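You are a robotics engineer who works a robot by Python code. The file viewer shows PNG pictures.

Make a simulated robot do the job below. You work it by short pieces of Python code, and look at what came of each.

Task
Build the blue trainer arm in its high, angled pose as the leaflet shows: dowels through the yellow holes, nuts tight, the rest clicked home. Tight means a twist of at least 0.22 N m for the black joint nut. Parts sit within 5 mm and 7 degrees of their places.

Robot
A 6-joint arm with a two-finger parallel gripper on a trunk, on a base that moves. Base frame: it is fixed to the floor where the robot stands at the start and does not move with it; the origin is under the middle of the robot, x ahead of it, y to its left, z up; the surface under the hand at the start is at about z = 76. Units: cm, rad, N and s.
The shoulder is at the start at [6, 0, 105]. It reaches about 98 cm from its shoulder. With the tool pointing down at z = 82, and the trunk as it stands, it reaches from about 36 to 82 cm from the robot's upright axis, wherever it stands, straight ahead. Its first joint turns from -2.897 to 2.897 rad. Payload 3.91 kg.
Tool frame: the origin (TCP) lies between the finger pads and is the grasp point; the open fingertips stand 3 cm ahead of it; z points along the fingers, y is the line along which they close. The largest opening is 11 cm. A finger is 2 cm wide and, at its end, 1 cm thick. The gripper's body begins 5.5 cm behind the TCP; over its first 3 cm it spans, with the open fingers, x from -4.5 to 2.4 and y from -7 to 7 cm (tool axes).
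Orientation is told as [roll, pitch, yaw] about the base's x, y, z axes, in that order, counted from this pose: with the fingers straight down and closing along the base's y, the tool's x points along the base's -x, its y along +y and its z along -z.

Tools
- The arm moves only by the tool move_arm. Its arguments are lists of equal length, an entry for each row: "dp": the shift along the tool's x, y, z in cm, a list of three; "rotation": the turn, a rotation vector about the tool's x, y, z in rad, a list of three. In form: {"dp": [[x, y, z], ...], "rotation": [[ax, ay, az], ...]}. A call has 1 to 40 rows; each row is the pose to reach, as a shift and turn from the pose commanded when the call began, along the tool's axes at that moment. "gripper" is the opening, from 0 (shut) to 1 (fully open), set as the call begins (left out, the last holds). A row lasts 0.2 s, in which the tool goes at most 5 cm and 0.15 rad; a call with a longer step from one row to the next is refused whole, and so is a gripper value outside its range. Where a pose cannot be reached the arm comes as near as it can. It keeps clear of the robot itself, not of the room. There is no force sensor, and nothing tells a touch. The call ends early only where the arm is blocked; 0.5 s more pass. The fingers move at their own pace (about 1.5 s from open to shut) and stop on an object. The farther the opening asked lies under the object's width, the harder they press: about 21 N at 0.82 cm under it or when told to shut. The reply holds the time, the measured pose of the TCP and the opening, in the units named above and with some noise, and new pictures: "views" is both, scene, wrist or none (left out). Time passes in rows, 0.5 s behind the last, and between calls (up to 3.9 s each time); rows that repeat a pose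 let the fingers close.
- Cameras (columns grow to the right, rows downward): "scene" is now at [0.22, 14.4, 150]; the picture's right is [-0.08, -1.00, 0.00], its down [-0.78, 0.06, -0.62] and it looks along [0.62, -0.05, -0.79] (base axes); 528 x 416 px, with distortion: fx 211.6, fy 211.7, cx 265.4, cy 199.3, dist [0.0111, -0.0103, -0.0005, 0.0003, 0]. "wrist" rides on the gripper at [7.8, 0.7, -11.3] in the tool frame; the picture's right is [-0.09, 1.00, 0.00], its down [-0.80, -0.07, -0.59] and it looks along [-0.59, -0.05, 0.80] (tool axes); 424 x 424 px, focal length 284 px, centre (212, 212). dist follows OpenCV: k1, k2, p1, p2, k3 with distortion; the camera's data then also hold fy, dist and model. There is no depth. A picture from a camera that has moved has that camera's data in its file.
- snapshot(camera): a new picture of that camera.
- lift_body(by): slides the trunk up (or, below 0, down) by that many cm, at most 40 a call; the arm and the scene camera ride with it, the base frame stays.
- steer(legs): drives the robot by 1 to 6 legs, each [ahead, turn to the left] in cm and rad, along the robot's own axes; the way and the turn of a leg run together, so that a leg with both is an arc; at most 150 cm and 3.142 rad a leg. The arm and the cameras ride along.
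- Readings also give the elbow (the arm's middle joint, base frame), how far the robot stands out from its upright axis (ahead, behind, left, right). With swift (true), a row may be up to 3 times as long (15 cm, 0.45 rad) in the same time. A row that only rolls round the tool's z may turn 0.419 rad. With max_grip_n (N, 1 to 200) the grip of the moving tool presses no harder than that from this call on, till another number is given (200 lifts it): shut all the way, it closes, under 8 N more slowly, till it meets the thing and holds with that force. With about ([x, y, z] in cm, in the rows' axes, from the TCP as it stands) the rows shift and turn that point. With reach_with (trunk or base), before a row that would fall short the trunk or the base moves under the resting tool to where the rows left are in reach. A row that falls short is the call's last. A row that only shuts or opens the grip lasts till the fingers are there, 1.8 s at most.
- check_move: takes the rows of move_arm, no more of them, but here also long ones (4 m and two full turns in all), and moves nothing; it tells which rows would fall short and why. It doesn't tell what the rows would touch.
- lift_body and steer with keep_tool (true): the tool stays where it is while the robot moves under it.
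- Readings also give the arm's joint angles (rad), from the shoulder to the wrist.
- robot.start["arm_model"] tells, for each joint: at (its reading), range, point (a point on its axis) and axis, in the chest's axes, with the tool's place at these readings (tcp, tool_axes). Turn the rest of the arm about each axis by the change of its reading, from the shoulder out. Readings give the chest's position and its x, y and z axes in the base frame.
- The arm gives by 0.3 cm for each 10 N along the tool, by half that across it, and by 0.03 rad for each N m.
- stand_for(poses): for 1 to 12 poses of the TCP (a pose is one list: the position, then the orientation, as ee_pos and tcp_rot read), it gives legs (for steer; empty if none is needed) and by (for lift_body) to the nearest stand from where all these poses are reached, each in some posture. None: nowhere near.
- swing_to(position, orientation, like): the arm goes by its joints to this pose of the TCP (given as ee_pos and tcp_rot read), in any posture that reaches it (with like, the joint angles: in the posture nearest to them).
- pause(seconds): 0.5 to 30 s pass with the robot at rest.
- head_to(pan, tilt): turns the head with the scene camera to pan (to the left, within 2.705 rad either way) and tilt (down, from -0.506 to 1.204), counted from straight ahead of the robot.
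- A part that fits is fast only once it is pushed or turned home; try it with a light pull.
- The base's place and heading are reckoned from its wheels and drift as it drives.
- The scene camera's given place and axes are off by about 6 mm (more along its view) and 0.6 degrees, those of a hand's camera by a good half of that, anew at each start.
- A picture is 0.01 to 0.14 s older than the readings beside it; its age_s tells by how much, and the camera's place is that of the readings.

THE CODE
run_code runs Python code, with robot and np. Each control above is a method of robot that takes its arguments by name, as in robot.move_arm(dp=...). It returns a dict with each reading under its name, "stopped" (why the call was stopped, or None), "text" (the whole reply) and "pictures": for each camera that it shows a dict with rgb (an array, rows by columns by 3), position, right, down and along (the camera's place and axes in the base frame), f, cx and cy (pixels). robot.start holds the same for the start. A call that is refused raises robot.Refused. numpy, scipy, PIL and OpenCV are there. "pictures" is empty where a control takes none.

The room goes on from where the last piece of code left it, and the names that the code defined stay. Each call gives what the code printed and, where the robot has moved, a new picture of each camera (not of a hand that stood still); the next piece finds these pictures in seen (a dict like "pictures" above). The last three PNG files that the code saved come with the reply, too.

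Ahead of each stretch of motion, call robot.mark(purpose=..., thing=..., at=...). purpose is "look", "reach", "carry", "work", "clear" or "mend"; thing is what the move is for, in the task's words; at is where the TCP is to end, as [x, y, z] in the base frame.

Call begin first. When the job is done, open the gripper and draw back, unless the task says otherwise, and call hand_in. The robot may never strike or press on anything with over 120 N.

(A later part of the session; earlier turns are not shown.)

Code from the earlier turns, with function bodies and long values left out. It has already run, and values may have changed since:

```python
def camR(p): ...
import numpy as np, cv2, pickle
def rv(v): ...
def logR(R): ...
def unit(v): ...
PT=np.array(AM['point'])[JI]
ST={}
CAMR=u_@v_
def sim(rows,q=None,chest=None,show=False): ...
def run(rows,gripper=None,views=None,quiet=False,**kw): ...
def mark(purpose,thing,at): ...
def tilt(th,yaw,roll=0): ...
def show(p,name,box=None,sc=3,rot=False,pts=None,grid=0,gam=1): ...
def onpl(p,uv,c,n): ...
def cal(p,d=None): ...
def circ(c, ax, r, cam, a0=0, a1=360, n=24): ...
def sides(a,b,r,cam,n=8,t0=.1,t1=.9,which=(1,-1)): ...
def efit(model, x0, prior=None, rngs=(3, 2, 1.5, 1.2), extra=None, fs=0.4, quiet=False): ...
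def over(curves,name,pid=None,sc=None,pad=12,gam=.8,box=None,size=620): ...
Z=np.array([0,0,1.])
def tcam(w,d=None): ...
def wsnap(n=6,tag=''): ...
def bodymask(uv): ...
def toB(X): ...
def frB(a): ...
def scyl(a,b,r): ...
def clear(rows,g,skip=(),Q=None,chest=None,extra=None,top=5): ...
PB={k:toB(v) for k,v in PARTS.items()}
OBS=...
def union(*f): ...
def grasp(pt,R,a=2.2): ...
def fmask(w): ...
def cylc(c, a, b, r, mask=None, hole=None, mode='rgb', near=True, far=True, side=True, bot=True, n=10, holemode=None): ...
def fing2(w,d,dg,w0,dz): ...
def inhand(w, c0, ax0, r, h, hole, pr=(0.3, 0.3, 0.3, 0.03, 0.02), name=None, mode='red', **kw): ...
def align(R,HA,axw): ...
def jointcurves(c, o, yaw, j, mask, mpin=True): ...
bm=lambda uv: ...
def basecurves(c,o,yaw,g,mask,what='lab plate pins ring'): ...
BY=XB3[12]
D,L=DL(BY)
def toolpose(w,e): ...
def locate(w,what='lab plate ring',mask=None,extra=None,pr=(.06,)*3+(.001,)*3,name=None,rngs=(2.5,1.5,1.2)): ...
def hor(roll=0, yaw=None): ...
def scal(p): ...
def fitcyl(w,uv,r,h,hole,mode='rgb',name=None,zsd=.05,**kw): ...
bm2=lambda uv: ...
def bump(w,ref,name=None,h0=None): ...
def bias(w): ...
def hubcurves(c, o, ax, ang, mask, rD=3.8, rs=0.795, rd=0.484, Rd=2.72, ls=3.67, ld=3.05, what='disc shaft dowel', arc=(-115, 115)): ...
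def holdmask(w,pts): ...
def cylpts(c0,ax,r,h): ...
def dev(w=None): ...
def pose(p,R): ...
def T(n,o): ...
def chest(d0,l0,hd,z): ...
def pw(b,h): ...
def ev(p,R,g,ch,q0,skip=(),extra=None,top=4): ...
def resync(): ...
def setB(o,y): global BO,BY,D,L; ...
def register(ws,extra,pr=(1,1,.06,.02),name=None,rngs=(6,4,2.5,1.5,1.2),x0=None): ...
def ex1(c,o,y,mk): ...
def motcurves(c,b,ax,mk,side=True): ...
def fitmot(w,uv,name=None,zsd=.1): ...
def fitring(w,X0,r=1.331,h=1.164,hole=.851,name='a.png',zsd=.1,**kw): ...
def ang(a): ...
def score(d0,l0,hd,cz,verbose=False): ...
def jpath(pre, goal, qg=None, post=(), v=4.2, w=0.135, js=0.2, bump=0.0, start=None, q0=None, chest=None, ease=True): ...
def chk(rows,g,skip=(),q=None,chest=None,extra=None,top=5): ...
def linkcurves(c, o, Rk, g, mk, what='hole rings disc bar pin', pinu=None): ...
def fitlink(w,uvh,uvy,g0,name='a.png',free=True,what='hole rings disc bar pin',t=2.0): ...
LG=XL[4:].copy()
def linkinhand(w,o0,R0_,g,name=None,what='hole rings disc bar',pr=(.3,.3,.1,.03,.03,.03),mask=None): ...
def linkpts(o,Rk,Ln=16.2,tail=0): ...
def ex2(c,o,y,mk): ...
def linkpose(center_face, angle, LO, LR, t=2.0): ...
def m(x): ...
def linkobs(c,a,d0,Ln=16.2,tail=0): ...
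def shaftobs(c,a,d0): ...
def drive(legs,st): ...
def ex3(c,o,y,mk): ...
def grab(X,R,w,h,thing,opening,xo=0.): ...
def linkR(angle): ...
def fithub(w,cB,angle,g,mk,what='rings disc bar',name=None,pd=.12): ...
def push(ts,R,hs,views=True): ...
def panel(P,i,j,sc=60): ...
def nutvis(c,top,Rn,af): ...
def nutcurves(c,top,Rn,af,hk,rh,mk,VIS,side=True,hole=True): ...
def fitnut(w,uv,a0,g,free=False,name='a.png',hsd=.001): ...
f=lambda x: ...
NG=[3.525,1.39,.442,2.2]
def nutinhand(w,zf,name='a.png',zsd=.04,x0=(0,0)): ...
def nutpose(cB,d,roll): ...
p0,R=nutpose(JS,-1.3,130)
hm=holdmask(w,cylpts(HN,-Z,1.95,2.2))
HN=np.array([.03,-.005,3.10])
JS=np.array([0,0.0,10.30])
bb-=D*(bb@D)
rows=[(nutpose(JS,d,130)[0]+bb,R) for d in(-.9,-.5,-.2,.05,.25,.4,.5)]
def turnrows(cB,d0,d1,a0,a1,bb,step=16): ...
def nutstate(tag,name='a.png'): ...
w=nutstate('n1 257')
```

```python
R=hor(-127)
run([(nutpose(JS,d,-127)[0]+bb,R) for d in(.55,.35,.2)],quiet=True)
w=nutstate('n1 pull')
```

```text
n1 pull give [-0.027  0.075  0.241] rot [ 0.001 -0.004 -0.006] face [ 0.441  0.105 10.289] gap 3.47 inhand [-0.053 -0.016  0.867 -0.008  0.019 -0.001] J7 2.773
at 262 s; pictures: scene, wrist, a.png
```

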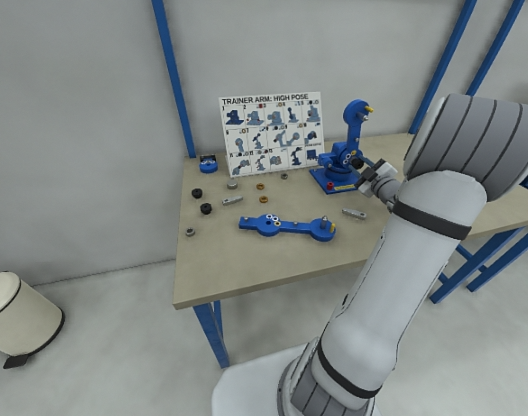

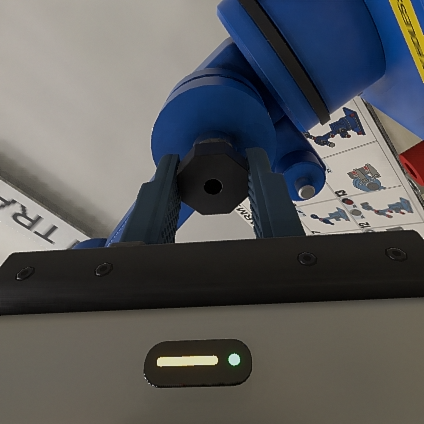

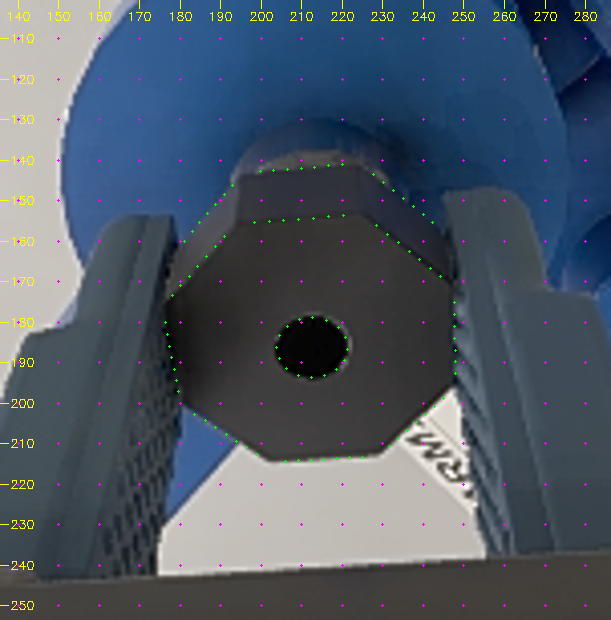

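```python
def rollrows(p,a0,a1,step=22):
    T=abs(a1-a0)/step
    for n in range(int(np.ceil(T)),99):
        sp=np.array([min(1,(k+1)/2.,(n-k)/2.5) for k in range(n)])
        if sp.sum()>=T:break
    return [(p,hor(a0+f*(a1-a0))) for f in np.cumsum(sp)/sp.sum()]
def axp(cB,d): return frB([d-3.1,cB[1],cB[2]])
JS=np.array([0,.045,10.31]);HN=np.array([0,0,3.1])
print(chk(rollrows(axp(JS,.45),-135,135),5.,top=6))
run([(axp(JS,.46),hor(-131)),(axp(JS,.48),hor(-135))],quiet=True)
run([(axp(JS,.48),hor(-135))],gripper=5/11,quiet=True)
run(rollrows(axp(JS,.48),-135,135))
w=nutstate('n1 open')
```

```text
n 14 err 0.0 q [ 0.9   0.35  2.11  2.13  1.16 -1.79] step [0.   0.   0.   0.   0.01 0.37] marg 0.23 5 minJ6 1.16 
    [(1.3, 'sp1*', 'tip', 0), (1.5, 'dowel*', 'tip', 1), (1.9, 'link1*', 'tip', 13), (1.9, 'shaft*', 'tip', 0), (2.1, 'stud*', 'tip', 13), (2.6, 'jawA', 'cam', 13)]
(np.False_, 1.3)
t 266.9 tcp [62.53 -9.87 87.48] err(tool) [0.114 0.01  0.086] rerr [-0.003 -0.002 -0.006] gap 4.98 q [ 0.897  0.347  2.115  2.136  1.168 -1.803]
n1 open give [0.059 0.023 0.043] rot [-0.003 -0.002 -0.005] face [ 0.523  0.105 10.294] gap 4.98 inhand [-0.221 -0.     0.854  0.009  0.025  0.011] J7 -1.803
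at 267 s; pictures: scene, wrist, a.png
```

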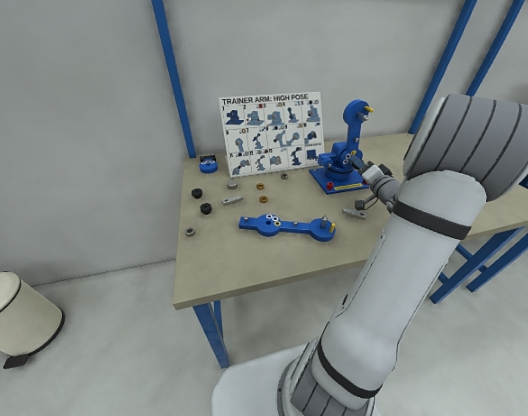

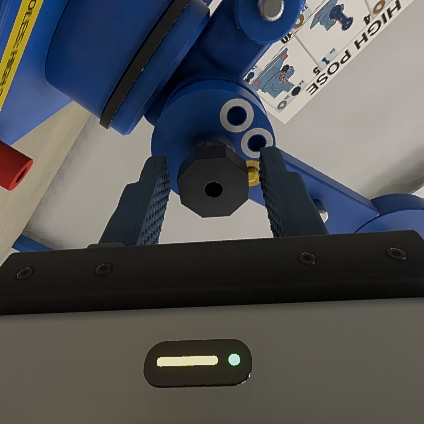

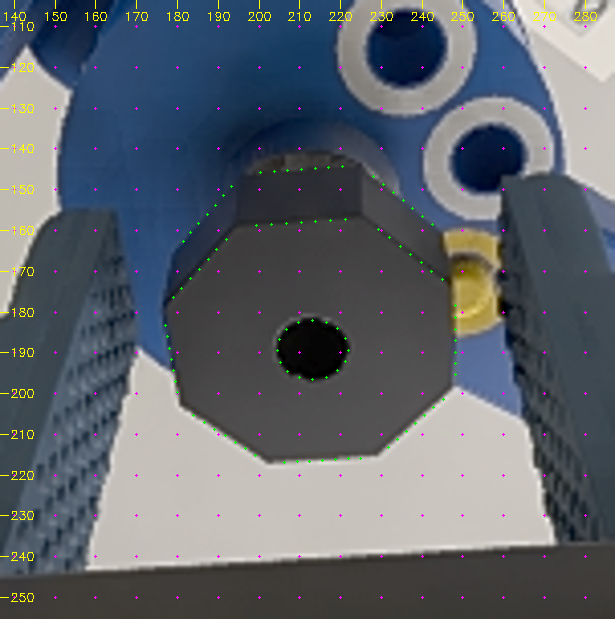

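```python
R=hor(135);p=axp(JS,.45)-.06*R[:,0]
run([(p,R)],gripper=0,max_grip_n=10,quiet=True)
w=nutstate('n1 grip2',None)
run([(axp(JS,.58),hor(131))]+rollrows(axp(JS,.58),131,-135,17),quiet=True)
w=nutstate('n1 stroke2')
```

```text
n1 grip2 give [ 0.124 -0.046 -0.047] rot [0.001 0.003 0.001] face [ 0.403  0.064 10.225] gap 3.5 inhand [-0.139  0.009  0.954  0.015  0.019  0.005] J7 -1.791
n1 stroke2 give [ 0.038  0.083 -0.116] rot [-0.    -0.001  0.004] face [ 0.464  0.08  10.226] gap 3.49 inhand [-0.146 -0.019  0.956 -0.011  0.021 -0.012] J7 2.922
at 273 s; pictures: scene, wrist, a.png
```

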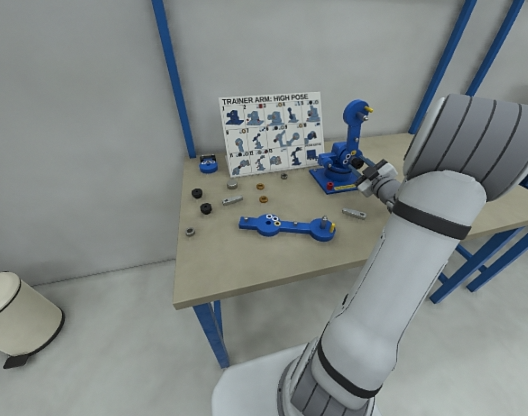

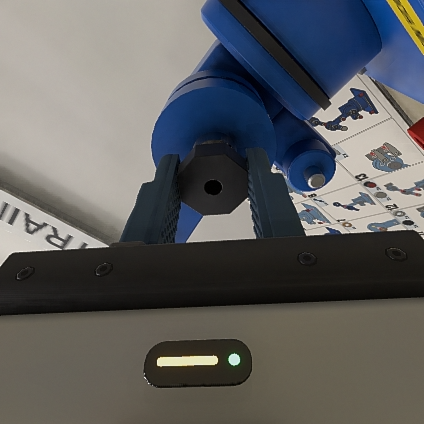

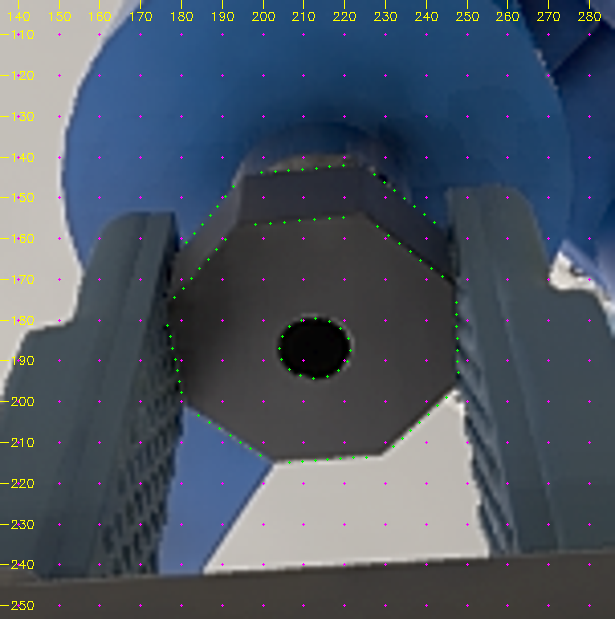

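```python
def regrip(cB,d,a0,a1,grip=10):
    run([(axp(cB,d),hor(a0))],gripper=4.8/11,quiet=True)
    run(rollrows(axp(cB,d),a0,a1),quiet=True)
    run([(axp(cB,d),hor(a1))],gripper=0,max_grip_n=grip,quiet=True)
def nutstate(tag,name='a.png',n=10):
    w=wsnap(n,tag);c=tcam(w);Rn0=np.diag([1.,-1,-1]);t0=np.array([-.12,0,.92]);V=nutvis(c,t0,Rn0,NG[0])
    f=lambda x:nutcurves(c,x[:3],rv(x[3:6])@Rn0,NG[0],NG[1],NG[2],bodymask,V)
    x=efit(f,np.r_[t0,0,0,0],[.3,.3,.15,.005,.01,.1],rngs=(5,4,3,2,1.5,1.2),quiet=True)
    w['face']=toB(w['P']+w['Rt']@(x[:3]+[.13,0,2.2]));w['slip']=x[5];w['tw']=logR(w['cR'].T@w['Rt'])[2]
    print(tag,'give',dev(w),'twist',round(w['tw'],4),'face',w['face'],'gap',ST['gap'],'inhand',x[[0,1,2,5]],'J7',round(ST['q'][5],3))
    if name:over(f(x),name,pad=40,gam=.7)
    return w
d=.52
for k in (3,4):
    regrip(JS,d,-135,135);w=nutstate('grip%d'%k,None)
    run(rollrows(axp(JS,d+.1),135,-135,17),quiet=True);w=nutstate('stroke%d'%k);d=w['face'][0]
    if abs(w['slip'])>.04 or ST['gap']>3.58:break
```

```text
grip3 give [ 0.06   0.042 -0.032] twist -0.0013 face [ 0.537  0.105 10.324] gap 3.47 inhand [-0.173  0.009  0.949  0.015] J7 -1.792
stroke3 give [ 0.07   0.058 -0.044] twist 0.0028 face [ 0.639  0.052 10.27 ] gap 3.47 inhand [-0.18  -0.024  0.962 -0.011] J7 2.92
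grip4 give [ 0.057 -0.015  0.024] twist 0.0016 face [ 0.647  0.05  10.301] gap 3.49 inhand [-0.167  0.003  0.885  0.023] J7 -1.796
stroke4 give [-0.007  0.006  0.009] twist -0.0031 face [ 0.692  0.056 10.333] gap 3.49 inhand [-0.14  -0.015  0.843 -0.008] J7 2.916
at 291 s; pictures: scene, wrist, a.png
```

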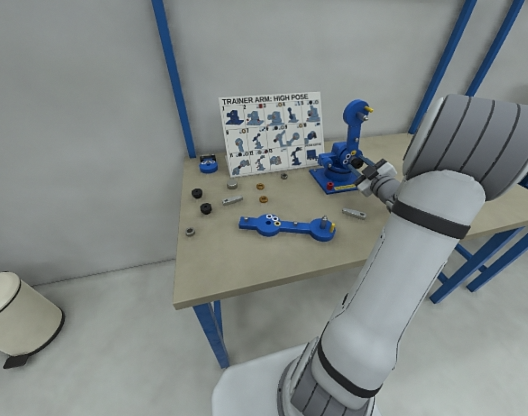

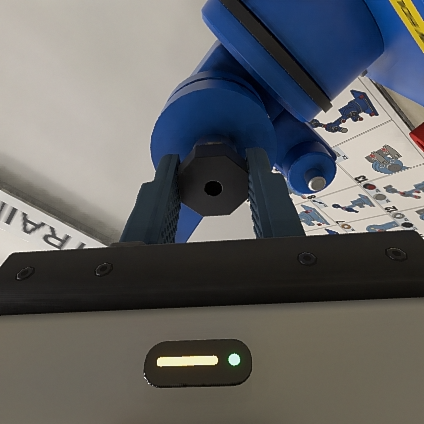

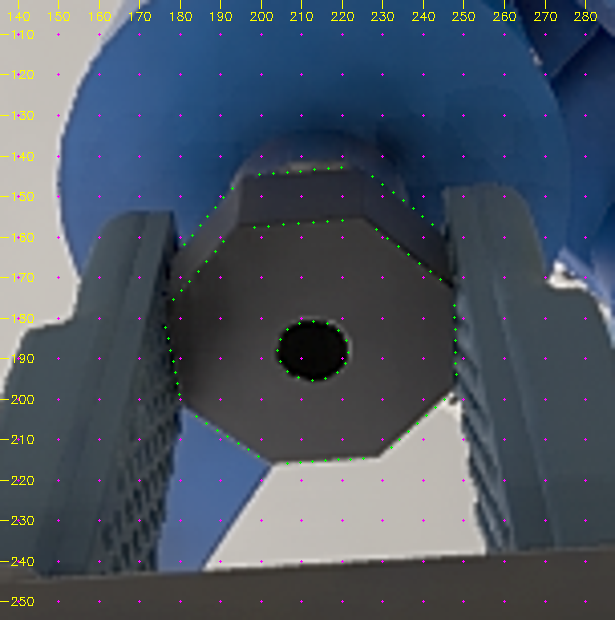

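```python
d=.72
regrip(JS,d,-135,135);w=nutstate('grip5',None)
run(rollrows(axp(JS,d+.09),135,-135,17),quiet=True);w=nutstate('stroke5');d=.81
def seated(w): return abs(w['slip'])>.045 or ST['gap']>3.56
if not seated(w):
    regrip(JS,d,-135,135);w=nutstate('grip6',None)
    for a0,a1 in((135,45),(45,-45),(-45,-135)):
        run(rollrows(axp(JS,d+.08),a0,a1,15),quiet=True);w=nutstate('stroke6 %d'%a1)
        if seated(w):break
```

```text
grip5 give [ 0.021 -0.012  0.055] twist -0.0013 face [ 0.767 -0.001 10.336] gap 3.47 inhand [-0.207  0.     0.892  0.015] J7 -1.794
stroke5 give [0.06  0.082 0.04 ] twist 0.0023 face [ 0.839  0.089 10.277] gap 3.47 inhand [-0.199 -0.021  0.889 -0.006] J7 2.918
grip6 give [ 0.009 -0.005 -0.006] twist -0.0019 face [ 0.798  0.023 10.335] gap 3.48 inhand [-0.168 -0.002  0.894  0.016] J7 -1.798
stroke6 45 give [ 0.016 -0.025 -0.043] twist -0.0026 face [ 0.861  0.066 10.26 ] gap 3.48 inhand [-0.171 -0.018  0.914  0.008] J7 -0.225
stroke6 -45 give [-0.049  0.069 -0.016] twist -0.0012 face [ 0.883  0.038 10.237] gap 3.68 inhand [-0.126 -0.006  0.91   0.208] J7 1.346
at 309 s; pictures: scene, wrist, a.png
```

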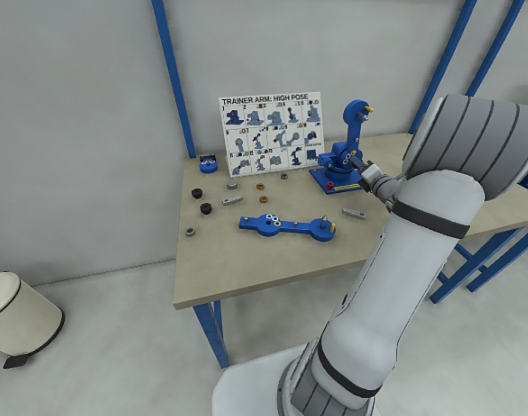

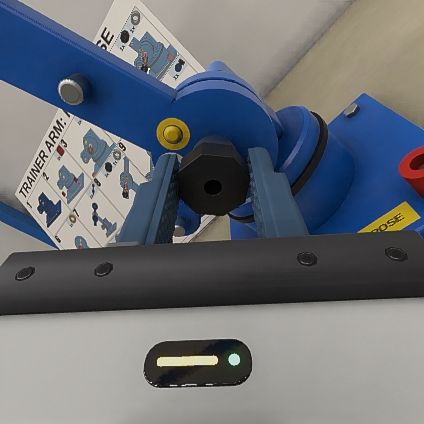

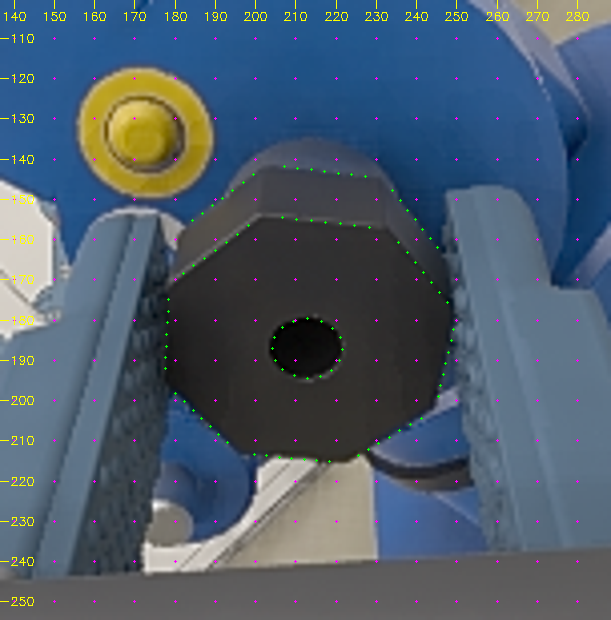

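```python
def rollerr(n=16):
    e=[]
    for i in range(n):
        p=robot.snapshot(camera='wrist')['pictures']['wrist'];C=camR(p);u,_,v=np.linalg.svd(C);e.append(logR(ST['R'].T@(u@v)@CAMR.T)[2])
    return round(np.mean(e),4),round(np.std(e),4)
print('now',rollerr())
pp=axp(JS,.88);a=-45-np.degrees(.2)
run([(pp,hor(-51)),(pp,hor(a))],quiet=True)
run([(pp,hor(a))],gripper=0,max_grip_n=200,quiet=True);w=nutstate('flat',None);print(rollerr())
for k in range(2):
    a-=1.5;run([(pp,hor(a))],quiet=True);print('cmd',a,'tcp lag',logR(ST['R'].T@ST['mR'])[2].round(4),'cam lag',rollerr());w=nutstate('twist')
    if rollerr()[0]<-.014:break
```

```text
now (np.float64(-0.0015), np.float64(0.0))
flat give [-0.108  0.078  0.   ] twist -0.0012 face [ 0.89   0.07  10.209] gap 3.49 inhand [-0.086 -0.003  0.91  -0.007] J7 1.548
(np.float64(-0.0018), np.float64(0.0))
cmd -57.959155902616466 tcp lag -0.0178 cam lag (np.float64(-0.0203), np.float64(0.0))
twist give [-0.022  0.051  0.012] twist -0.019 face [ 0.898  0.021 10.273] gap 3.44 inhand [-0.095  0.001  0.906 -0.013] J7 1.557
at 311 s; pictures: scene, wrist, a.png
```

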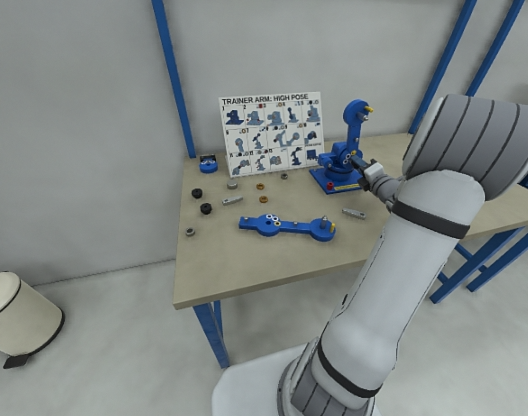

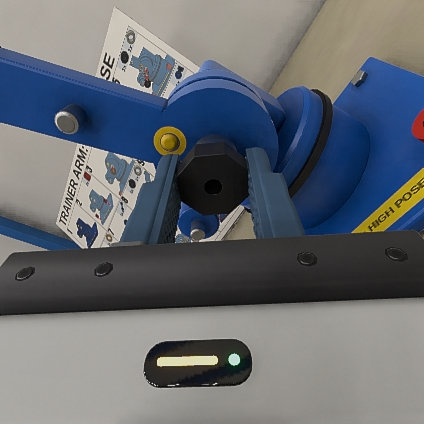

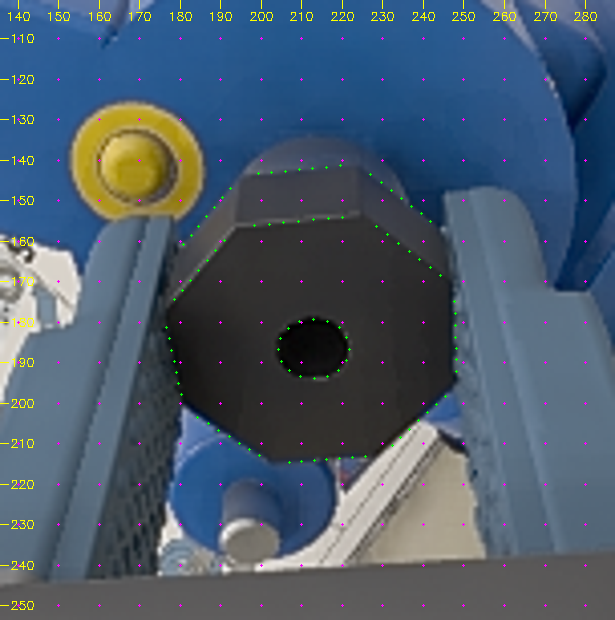

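```python
OBS['nut1']=scyl([-1.35,0.04,10.3],[.9,0.04,10.3],1.92)
J2=np.array([0,.04,10.3])+16.2*ang(100.7);J3=J2+16.2*ang(40);print(J2,J3)
for cz in (77.5,87,95):
    ch=(np.r_[ST['cp'][:2],cz],ST['cR']);print('cz',cz)
    for J,d in((J2,2.1-3.05),(J2,-10),(J3,-.7-3.05),(J3,-13)):
        ev(frB([d,J[1],J[2]]),hor(0),3,ch,[.9,0,2.3,2.1,1.3,.5],top=2)
    for k in('washB','washC','ringB','nutB','nutC','fore_hole'):
        p=pw(PB[k],3.06);az=np.arctan2(*(p-ST['cp'])[1::-1]);print(k,end='');ev(p,tilt(0,az),5,ch,[az-BY,.5,1.5,0,1.2,0],top=3,skip=(k,'table'))
print(ST['cp'],PT[1])
```

```text
[ 0.     3.048 26.218] [ 0.    -9.362 36.631]
cz 77.5
  q [0.82 0.1  1.95 1.98 0.91 0.96] err 0.0 [(0.2, 'link1*', 'tip', 0), (0.3, 'shaft2*', 'finger', 0)]
  q [ 1.   -0.04  2.1   1.87  1.07  1.  ] err 0.0 [(4.7, 'shaft2*', 'tip', 0), (9.2, 'link1*', 'tip', 0)]
  q [1.03 0.24 1.47 1.66 1.03 1.4 ] err 0.0 [(9.6, 'shaft2', 'body', 0), (10.0, 'shaft2*', 'finger', 0)]
  q [1.2  0.14 1.61 1.64 1.2  1.38] err 0.0 [(13.4, 'table', 'arm', 0), (13.8, 'shaft2*', 'tip', 0)]
washB  q [ 0.03  0.35  1.72 -0.    1.08 -0.  ] err 0.0 [(3.1, 'jawB*', 'finger', 0), (5.7, 'washC*', 'tip', 0), (7.6, 'jawB', 'body', 0)]
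washC  q [ 0.04  0.53  1.42 -0.    1.19 -0.  ] err 0.0 [(4.4, 'weight*', 'finger', 0), (5.1, 'jawB*', 'finger', 0), (5.7, 'washB*', 'tip', 0)]
ringB  q [-0.5   0.26  1.84 -0.    1.04  0.05] err 0.0 [(4.0, 'nutB*', 'finger', 0), (6.1, 'nutB', 'body', 0), (8.8, 'fore', 'body', 0)]
nutB  q [-0.34  0.39  1.65 -0.    1.1   0.03] err 0.0 [(2.0, 'jawB*', 'finger', 0), (5.1, 'ringB*', 'finger', 0), (6.6, 'nutC*', 'tip', 0)]
nutC  q [-0.34  0.63  1.26 -0.    1.25  0.03] err 0.0 [(6.7, 'nutB*', 'tip', 0), (6.8, 'jawB*', 'finger', 0), (6.8, 'weight*', 'finger', 0)]
fore_hole  q [-0.01  0.05  2.11 -0.    0.98  0.  ] err 0.0 [(-1.3, 'fore*', 'tip', 0), (5.2, 'fore', 'body', 0), (10.4, 'washB*', 'tip', 0)]
cz 87
  q [0.82 0.21 2.09 2.13 1.03 0.68] err 0.0 [(0.2, 'link1*', 'tip', 0), (0.3, 'shaft2*', 'finger', 0)]
  q [1.   0.09 2.25 2.   1.17 0.71] err 0.0 [(4.7, 'shaft2*', 'tip', 0), (9.2, 'link1*', 'tip', 0)]
  q [1.03 0.28 1.68 1.8  1.07 1.12] err 0.0 [(9.6, 'shaft2', 'body', 0), (10.0, 'shaft2*', 'finger', 0)]
  q [1.2  0.18 1.81 1.73 1.23 1.12] err 0.0 [(13.8, 'shaft2*', 'tip', 0), (15.6, 'link1*', 'tip', 0)]
washB  q [ 0.03  0.46  1.83 -0.    0.85 -0.  ] err 0.0 [(3.1, 'jawB*', 'finger', 0), (5.7, 'washC*', 'tip', 0), (7.6, 'jawB', 'body', 0)]
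washC  q [ 0.04  0.63  1.54 -0.    0.98 -0.  ] err 0.0 [(4.4, 'weight*', 'finger', 0), (5.1, 'jawB*', 'finger', 0), (5.7, 'washB*', 'tip', 0)]
ringB  q [-0.5   0.39  1.95 -0.    0.8   0.05] err 0.0 [(4.0, 'nutB*', 'finger', 0), (6.1, 'nutB', 'body', 0), (8.8, 'fore', 'body', 0)]
nutB  q [-0.34  0.5   1.76 -0.    0.88  0.03] err 0.0 [(2.0, 'jawB*', 'finger', 0), (5.1, 'ringB*', 'finger', 0), (6.6, 'nutC*', 'tip', 0)]
nutC  q [-0.34  0.71  1.39 -0.    1.05  0.03] err 0.0 [(6.7, 'nutB*', 'tip', 0), (6.8, 'jawB*', 'finger', 0), (6.8, 'weight*', 'finger', 0)]
fore_hole  q [-0.01  0.21  2.23 -0.    0.7   0.  ] err 0.0 [(-1.3, 'fore*', 'tip', 0), (5.2, 'fore', 'body', 0), (10.4, 'washB*', 'tip', 0)]
cz 95
  q [0.82 0.36 2.16 2.23 1.15 0.48] err 0.0 [(0.2, 'link1*', 'tip', 0), (0.3, 'shaft2*', 'finger', 0)]
  q [1.   0.25 2.33 2.08 1.28 0.48] err 0.0 [(4.7, 'shaft2*', 'tip', 0), (9.2, 'link1*', 'tip', 0)]
  q [1.03 0.36 1.8  1.9  1.12 0.91] err 0.0 [(9.6, 'shaft2', 'body', 0), (10.0, 'shaft2*', 'finger', 0)]
  q [1.2  0.27 1.93 1.8  1.27 0.91] err 0.0 [(13.8, 'shaft2*', 'tip', 0), (15.6, 'link1*', 'tip', 0)]
washB  q [ 0.03  0.59  1.87 -0.    0.68 -0.  ] err 0.0 [(3.1, 'jawB*', 'finger', 0), (5.7, 'washC*', 'tip', 0), (7.6, 'jawB', 'body', 0)]
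washC  q [ 0.04  0.74  1.59 -0.    0.82 -0.  ] err 0.0 [(4.4, 'weight*', 'finger', 0), (5.1, 'jawB*', 'finger', 0), (5.7, 'washB*', 'tip', 0)]
ringB  q [-0.5   0.53  2.   -0.    0.61  0.05] err 0.0 [(4.0, 'nutB*', 'finger', 0), (6.1, 'nutB', 'body', 0), (8.8, 'fore', 'body', 0)]
nutB  q [-0.34  0.63  1.8  -0.    0.71  0.03] err 0.0 [(2.0, 'jawB*', 'finger', 0), (5.1, 'ringB*', 'finger', 0), (6.6, 'nutC*', 'tip', 0)]
nutC  q [-0.34  0.81  1.44 -0.    0.9   0.03] err 0.0 [(6.7, 'nutB*', 'tip', 0), (6.8, 'jawB*', 'finger', 0), (6.8, 'weight*', 'finger', 0)]
fore_hole  q [-0.01  0.38  2.28 -0.    0.48  0.  ] err 0.0 [(-1.3, 'fore*', 'tip', 0), (5.2, 'fore', 'body', 0), (10.4, 'washB*', 'tip', 0)]
[ 2.47 10.88 77.53] [5.99 0.   0.02]
at 311 s; pictures: none, as the robot has not moved
```

```python
def best(cands,g,skip=(),extra=None,want=2.5,n0=0,n1=0,q=None):
    out=[]
    for f in cands:
        try:rows=f()
        except AssertionError as e:continue
        s=sim(rows,q)
        if not(s['err']<1e-3 and s['margin'].min()>.03 and s['minJ6']>.15 and s['maxstep'].max()<.3):continue
        qq=sim(rows[:n0],q)['qend'] if n0 else q
        c=clear(rows[n0:len(rows)-n1],g,skip,qq,None,extra,3);out.append((min(c[0][0],want),-len(rows),len(out),rows,c))
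        if c[0][0]>=want:break
    o=max(out,key=lambda t:t[:3]);print('cand',o[2],'rows',len(o[3]),o[4]);return o[3],o[4][0][0]
def topick(key,thing,yaw,opening,back=5.,hpre=7.06,skip=(),pt=None,Rp=None,want=2.5,qg=None):
    pn=pw(PB[key] if pt is None else pt,hpre);Rp=tilt(0,yaw) if Rp is None else Rp;az=np.arctan2(*(pn-ST['cp'])[1::-1]);pre=[(ST['p']-back*ST['R'][:,2],ST['R'])]
    C=[(lambda b=b:jpath(pre,(pn+2*Z-.7*D,Rp),qg or [az-BY,.5,1.5,0,1.2,az-yaw],post=[(pn,Rp)],bump=b)) for b in(-2*D+2*L,-4*D+2*L+1*Z,-6.5*D+2*L,-6.5*D+5*L+2*Z,-9*D+3*L+3*Z,-12*D+4*L+3*Z)]
    rows,c=best(C,opening,tuple(skip)+(key,),n0=3,want=want);assert c>1.2
    mark('reach',thing,pn);run(rows,gripper=opening/11);w=wsnap(8,key+' pre');return w
a=-56.8;mark('clear','black joint nut',pp-5*D)
run([(pp,hor(a))],quiet=True);run([(pp,hor(a))],gripper=5.2/11,quiet=True)
w=wsnap(4,'nut1 released');show(w,'b.png',(120,70,310,260),4,gam=.7)
w=topick('washB','brass washer',BY+.05,5.2,back=5,hpre=6.56)
xw=fitring(w,pw(PB['washB'],0),1.5,.75,.83);print(toB(xw))
```

```text
cand 3 rows 33 [(2.9, 'fore', 'body', 12), (3.3, 'jawA', 'body', 0), (3.4, 'table*', 'tip', 29)]
t 319.4 tcp [58.85 22.5  82.52] err(tool) [-0.055 -0.028  0.13 ] rerr [-0.     0.001  0.004] gap 5.25 q [ 0.03   0.316  1.665  0.     1.162 -0.068]
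fit [58.803 22.639 75.911] 
 sd [0.022 0.007 0.051] rms 0.39 n 62 / 64
[ 1.007 32.662 -1.333]
at 319 s; pictures: scene, wrist, b.png, a.png
```

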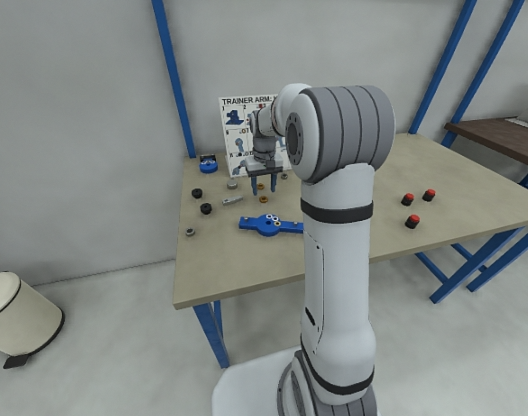

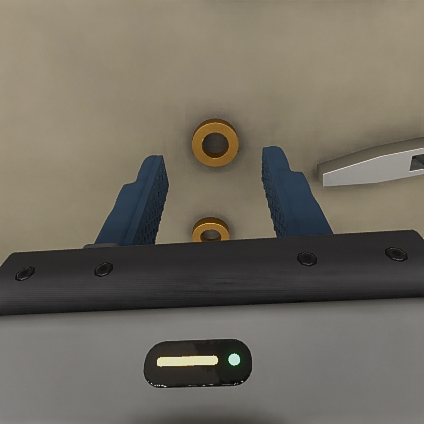

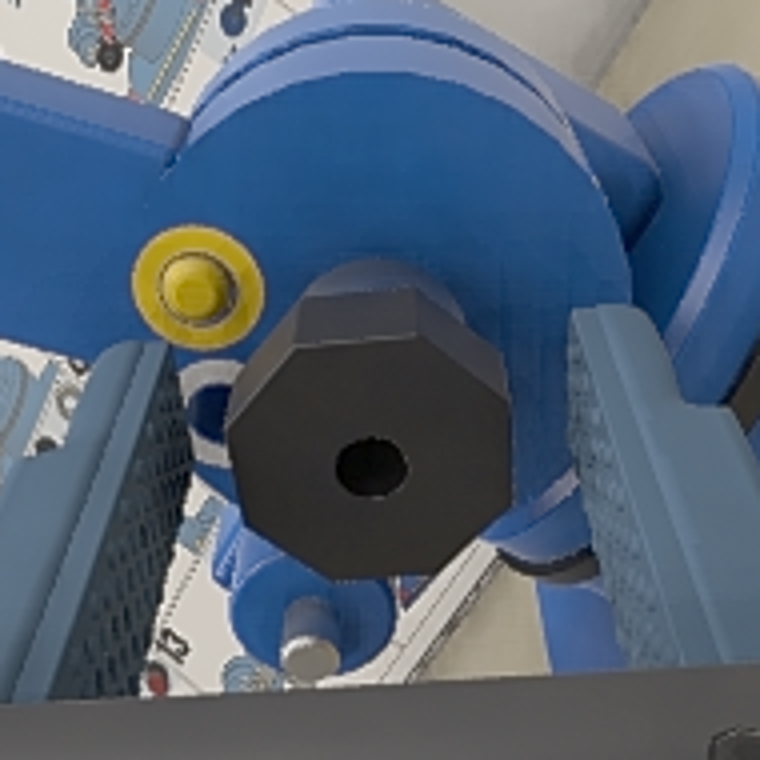

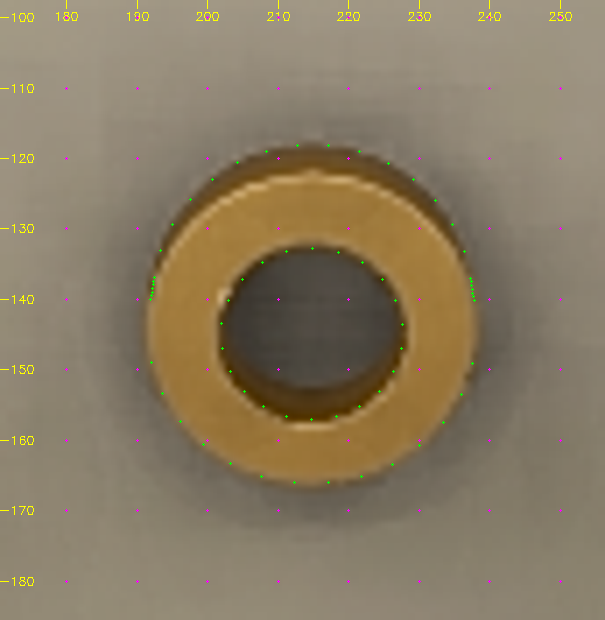

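```python
xw=fitring(w,pw(PB['washB'],0),1.5,.75,.83,zsd=.01,mode='blue',holemode='blue');print(toB(xw))
Rg=ST['R'].copy()
w2,c0=grab(xw,Rg,w,3.07,'brass washer',4.4);print(c0)
HC,HA=inhand(w2,c0,-Z,1.5,.75,.83,pr=(.3,.3,.02,.01,.01),name='a.png',mode='blue',holemode='blue',near=False)
```

```text
fit [58.745 22.624 76.069] 
 sd [0.016 0.006 0.031] rms 0.45 n 64 / 64
[ 0.947 32.66  -1.175]
t 321.3 tcp [58.79 22.59 79.07] err(tool) [-0.035 -0.022  0.163] rerr [ 0.     0.002 -0.   ] gap 2.88 q [ 0.03   0.344  1.721  0.     1.079 -0.072]
gap 2.88 bias [-0.049 -0.015 -0.083]
[-0.056  0.025  3.06 ]
fit [-0.024  0.     3.088 -0.003 -0.001] 
 sd [0.019 0.006 0.03  0.009 0.009] rms 0.34 n 64 / 64
at 321 s; pictures: scene, wrist, a.png
```

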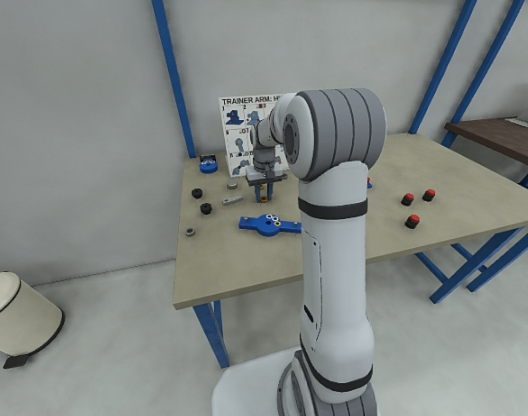

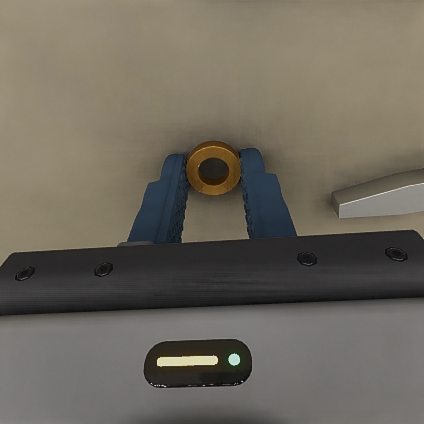

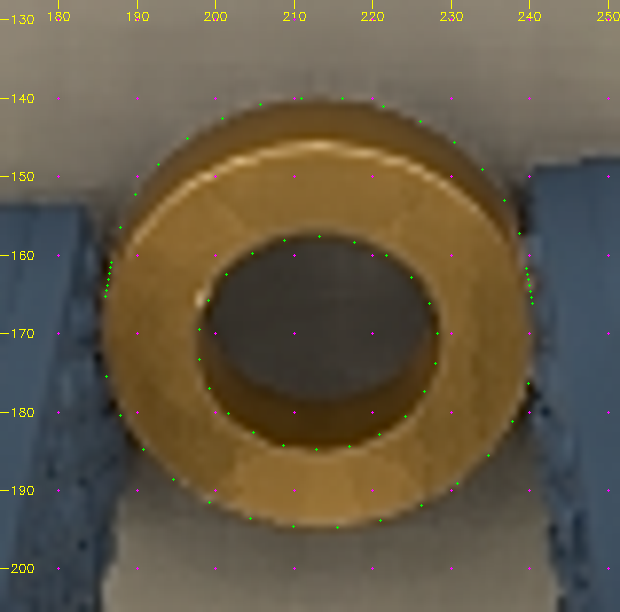

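```python
HC=np.array([-.04,0,3.07]);OBS.pop('washB')
def partpose(cB,d,roll,HC_=None):
    R=hor(roll);return frB([d,cB[1],cB[2]])-R@(HC if HC_ is None else HC_),R
def tostand(p0,R,thing,at,EX,g,qg,lift=4.,skip=(),want=2.,run_=True,appr=3.):
    pre=[(ST['p']+lift*Z,ST['R'])]
    C=[(lambda b=b:jpath(pre,(p0-appr*D,R),qg,post=[(p0,R)],bump=b)) for b in(-2*D+2*L,-4*D+2*L+1*Z,-6.5*D+2*L+2*Z,-6.5*D+5*L+3*Z,-9*D+3*L+3*Z,-12*D+4*L+3*Z)]
    rows,c=best(C,g,skip,EX,want=want,n0=2);assert c>1.2
    if not run_:return rows
    mark('carry',thing,at);run(rows);w=wsnap(8,thing+' standoff');print('bias B',bias(w)@np.c_[D,L,Z],logR(w['cR'].T@w['Rt']));return w
p0,R=partpose(J2,-5.4,-30)
w=tostand(p0,R,'brass washer',partpose(J2,2.1,-30)[0],np.c_[cylpts(HC,-Z,1.5,.75),np.zeros(48)],2.9,[1,0,2.1,1.9,1.1,1.5])
inhand(w,HC,-Z,1.5,.75,.83,pr=(.3,.3,.02,.01,.01),mode='red',holemode='red',near=False)
hm=holdmask(w,cylpts(HC,-Z,1.5,.75));c=cal(w)
f=lambda x:hubcurves(c,frB(x[:3]),rv(x[4]*L+x[5]*Z)@D,x[3],hm)
over(f(np.r_[2.1,J2[1:],np.radians(40),0,0]),'a.png',size=900)
```

```text
cand 0 rows 31 [(3.1, 'shaft2*', 'part', 28), (4.8, 'table*', 'tip', 0), (7.2, 'jawB*', 'tip', 0)]
t 327.9 tcp [ 56.21  -8.3  103.42] err(tool) [-0.082  0.011  0.118] rerr [ 0.001 -0.004 -0.001] gap 2.88 q [ 0.965 -0.021  2.08   1.887  1.037  1.517]
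bias B [ 0.039  0.027 -0.014] [ 0.001 -0.003 -0.001]
fit [-0.049 -0.014  3.191  0.003 -0.001] 
 sd [0.021 0.006 0.038 0.008 0.009] rms 0.28 n 57 / 64
at 328 s; pictures: scene, wrist, a.png
```

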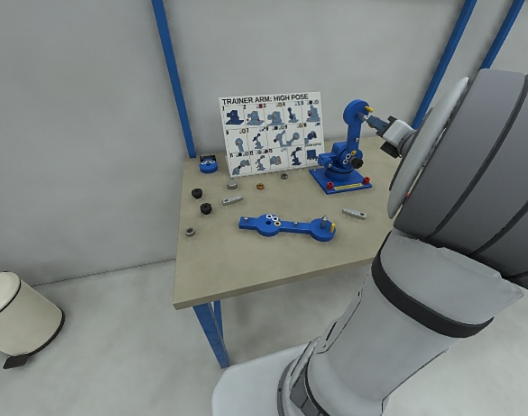

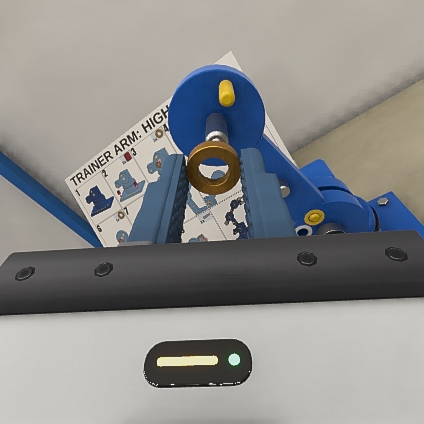

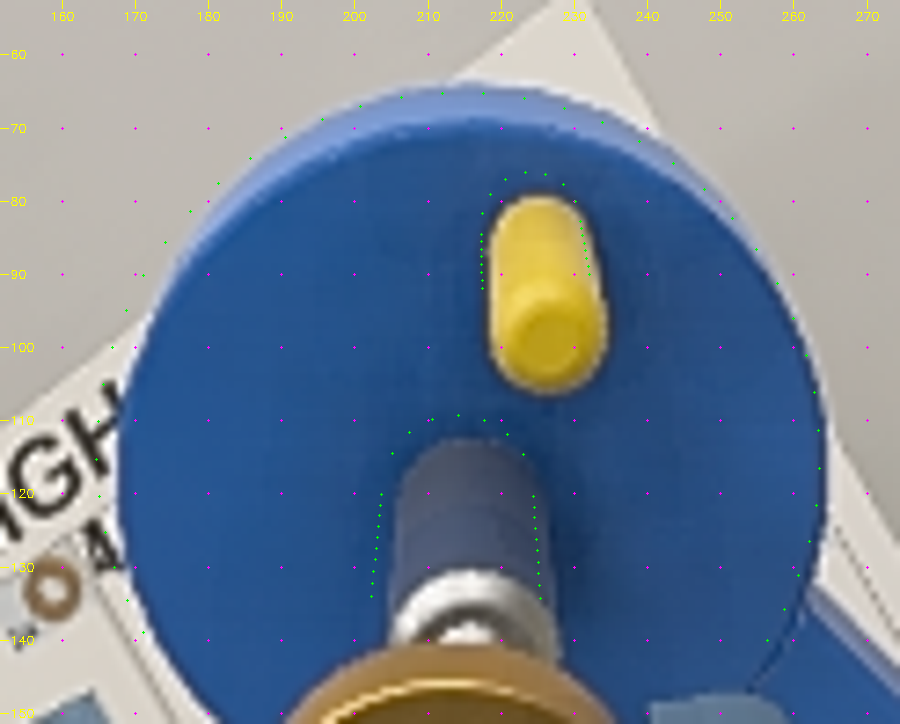

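```python
x0=np.r_[2.15,J2[1]-.05,J2[2]-.25,np.radians(41),0,0]
for pd in(.05,.5):
    x=efit(f,x0,[pd,.4,.4,.1,.004,.004],rngs=(3,2.5,2,1.5,1.2));print(np.degrees(x[3]))
over(f(x),'a.png',size=900)
# same thing for the shoulder nut seen at the bottom and the mid pin
print(toB(onpl(c,(314.5,216.5),frB([2.1,0,0]),D)))
v=x[1:3]-np.array([.04,10.3]);print(np.linalg.norm(v),np.degrees(np.arctan2(v[1],-v[0])))
```

```text
fit [ 2.211  3.074 25.919  0.719 -0.     0.   ] 
 sd [0.039 0.007 0.009 0.004 0.004 0.003] rms 0.26 n 90 / 90
41.17395831899519
fit [ 2.238  3.077 25.915  0.718  0.     0.   ] 
 sd [0.041 0.007 0.009 0.004 0.004 0.003] rms 0.26 n 90 / 90
41.16108474171385
[ 2.1    0.431 12.898]
15.907092547471413 101.00602170643108
at 328 s; pictures: a.png
```

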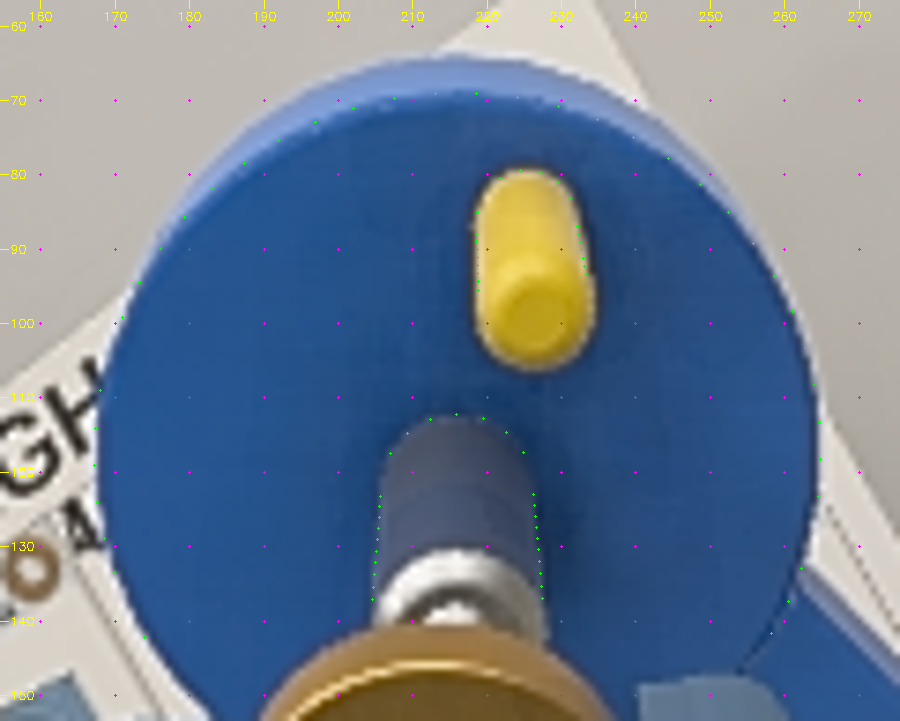

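```python
J2=np.array([0,3.075,25.93]);bb=-.7*bias(w);bb-=D*(bb@D)
def slide(cB,ds,roll,bb=0,tag=''):
    run([(partpose(cB,d,roll)[0]+bb,hor(roll)) for d in ds],quiet=True);w=wsnap(6,tag)
    print('give',dev(w),'rot',logR(w['cR'].T@w['Rt']),'face',toB(w['P']+w['Rt']@HC),'gap',ST['gap']);return w
w=slide(J2,[-4.9,-4.1,-3.3,-2.6,-2.1,-1.7,-1.35,-1.0],-30,bb)
if dev(w)[2]>-.25: w=slide(J2,[-.4,.4,1.2,1.8,2.2,2.5,2.65],-30,bb,'wash2 press')
inhand(w,HC,-Z,1.5,.75,.83,pr=(.3,.3,.02,.01,.01),mode='red',holemode='red',near=False)
show(w,'a.png',(130,70,300,240),5,gam=.7)
```

```text
give [-0.01  -0.075 -0.017] rot [ 0.001 -0.004 -0.003] face [-1.017  3.133 25.96 ] gap 2.88
give [ 0.012 -0.018 -0.41 ] rot [ 0.    -0.005 -0.004] face [ 2.239  3.074 25.947] gap 2.88
fit [-0.115 -0.015  3.064 -0.021 -0.004] 
 sd [0.017 0.007 0.02  0.019 0.01 ] rms 0.32 n 39 / 64
at 332 s; pictures: scene, wrist, a.png
```

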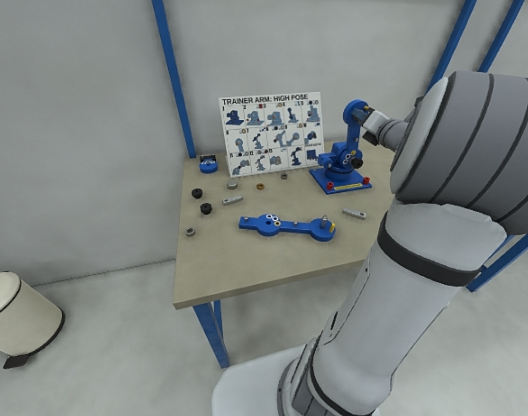

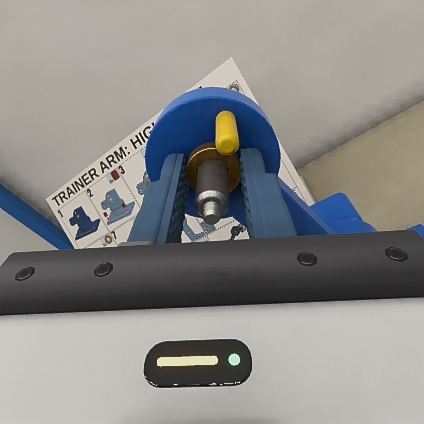

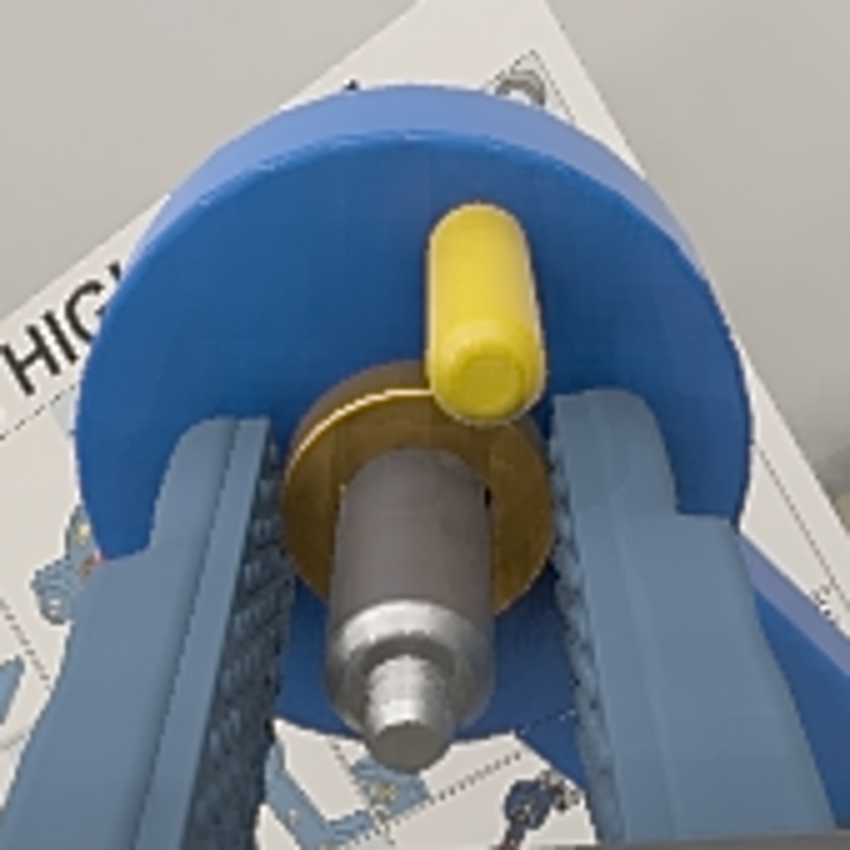

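```python
mark('clear','brass washer',partpose(J2,-4,-30)[0])
p,R=partpose(J2,2.3,-30);run([(p+bb,R)],quiet=True);run([(p+bb,R)],gripper=4.2/11,quiet=True)
w=wsnap(8,'wash2 released');c=cal(w);mk=fmask(w)
f=lambda x:hubcurves(c,frB(x[:3]),D,x[3],mk,what='disc dowel',arc=(-80,80))+[(c,k,'rgb',mk) for k in sides(frB(x[:3])-.8*D,frB(x[:3])-3.5*D,.795,c,10,.1,.9)]+[(c,circ(frB([x[4],x[1],x[2]]),D,.33,c,0,360,14),'rgb',mk)]
x=efit(f,np.r_[2.22,J2[1:],.718,-2.45],[.04,.3,.3,.1,.3]);over(f(x),'b.png',size=700);XE=x
OBS['link1']=linkobs(np.array([0,.04,10.3]),101,2.1,16.0);OBS['shaft2']=shaftobs(J2,41,2.2);OBS['wash2']=scyl([1.45,*J2[1:]],[2.2,*J2[1:]],1.5)
hB=np.array(PB['fore_hole']);uB=unit(np.r_[(np.array(PB['fore_shaft'])-hB)[:2],0]);yaw=BY+np.arctan2(uB[1],uB[0])
w=topick('fore','forearm link',yaw,6.,back=7.,hpre=7.5,pt=hB+7.2*uB)
show(w,'a.png',(100,0,330,250),4,grid=20)
```

```text
fit [ 2.242  3.142 25.905  0.721 -2.574] 
 sd [0.034 0.006 0.007 0.003 0.029] rms 0.43 n 95 / 97
cand 0 rows 21 [(4.4, 'table*', 'tip', 17), (4.5, 'shaft2*', 'tip', 0), (7.8, 'wash2*', 'tip', 0)]
t 337.5 tcp [44.77 14.23 83.63] err(tool) [-0.011 -0.135 -0.04 ] rerr [ 0.002  0.001 -0.005] gap 5.94 q [ 0.178 -0.047  2.094  0.     1.094  1.763]
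at 337 s; pictures: scene, wrist, b.png, a.png
```

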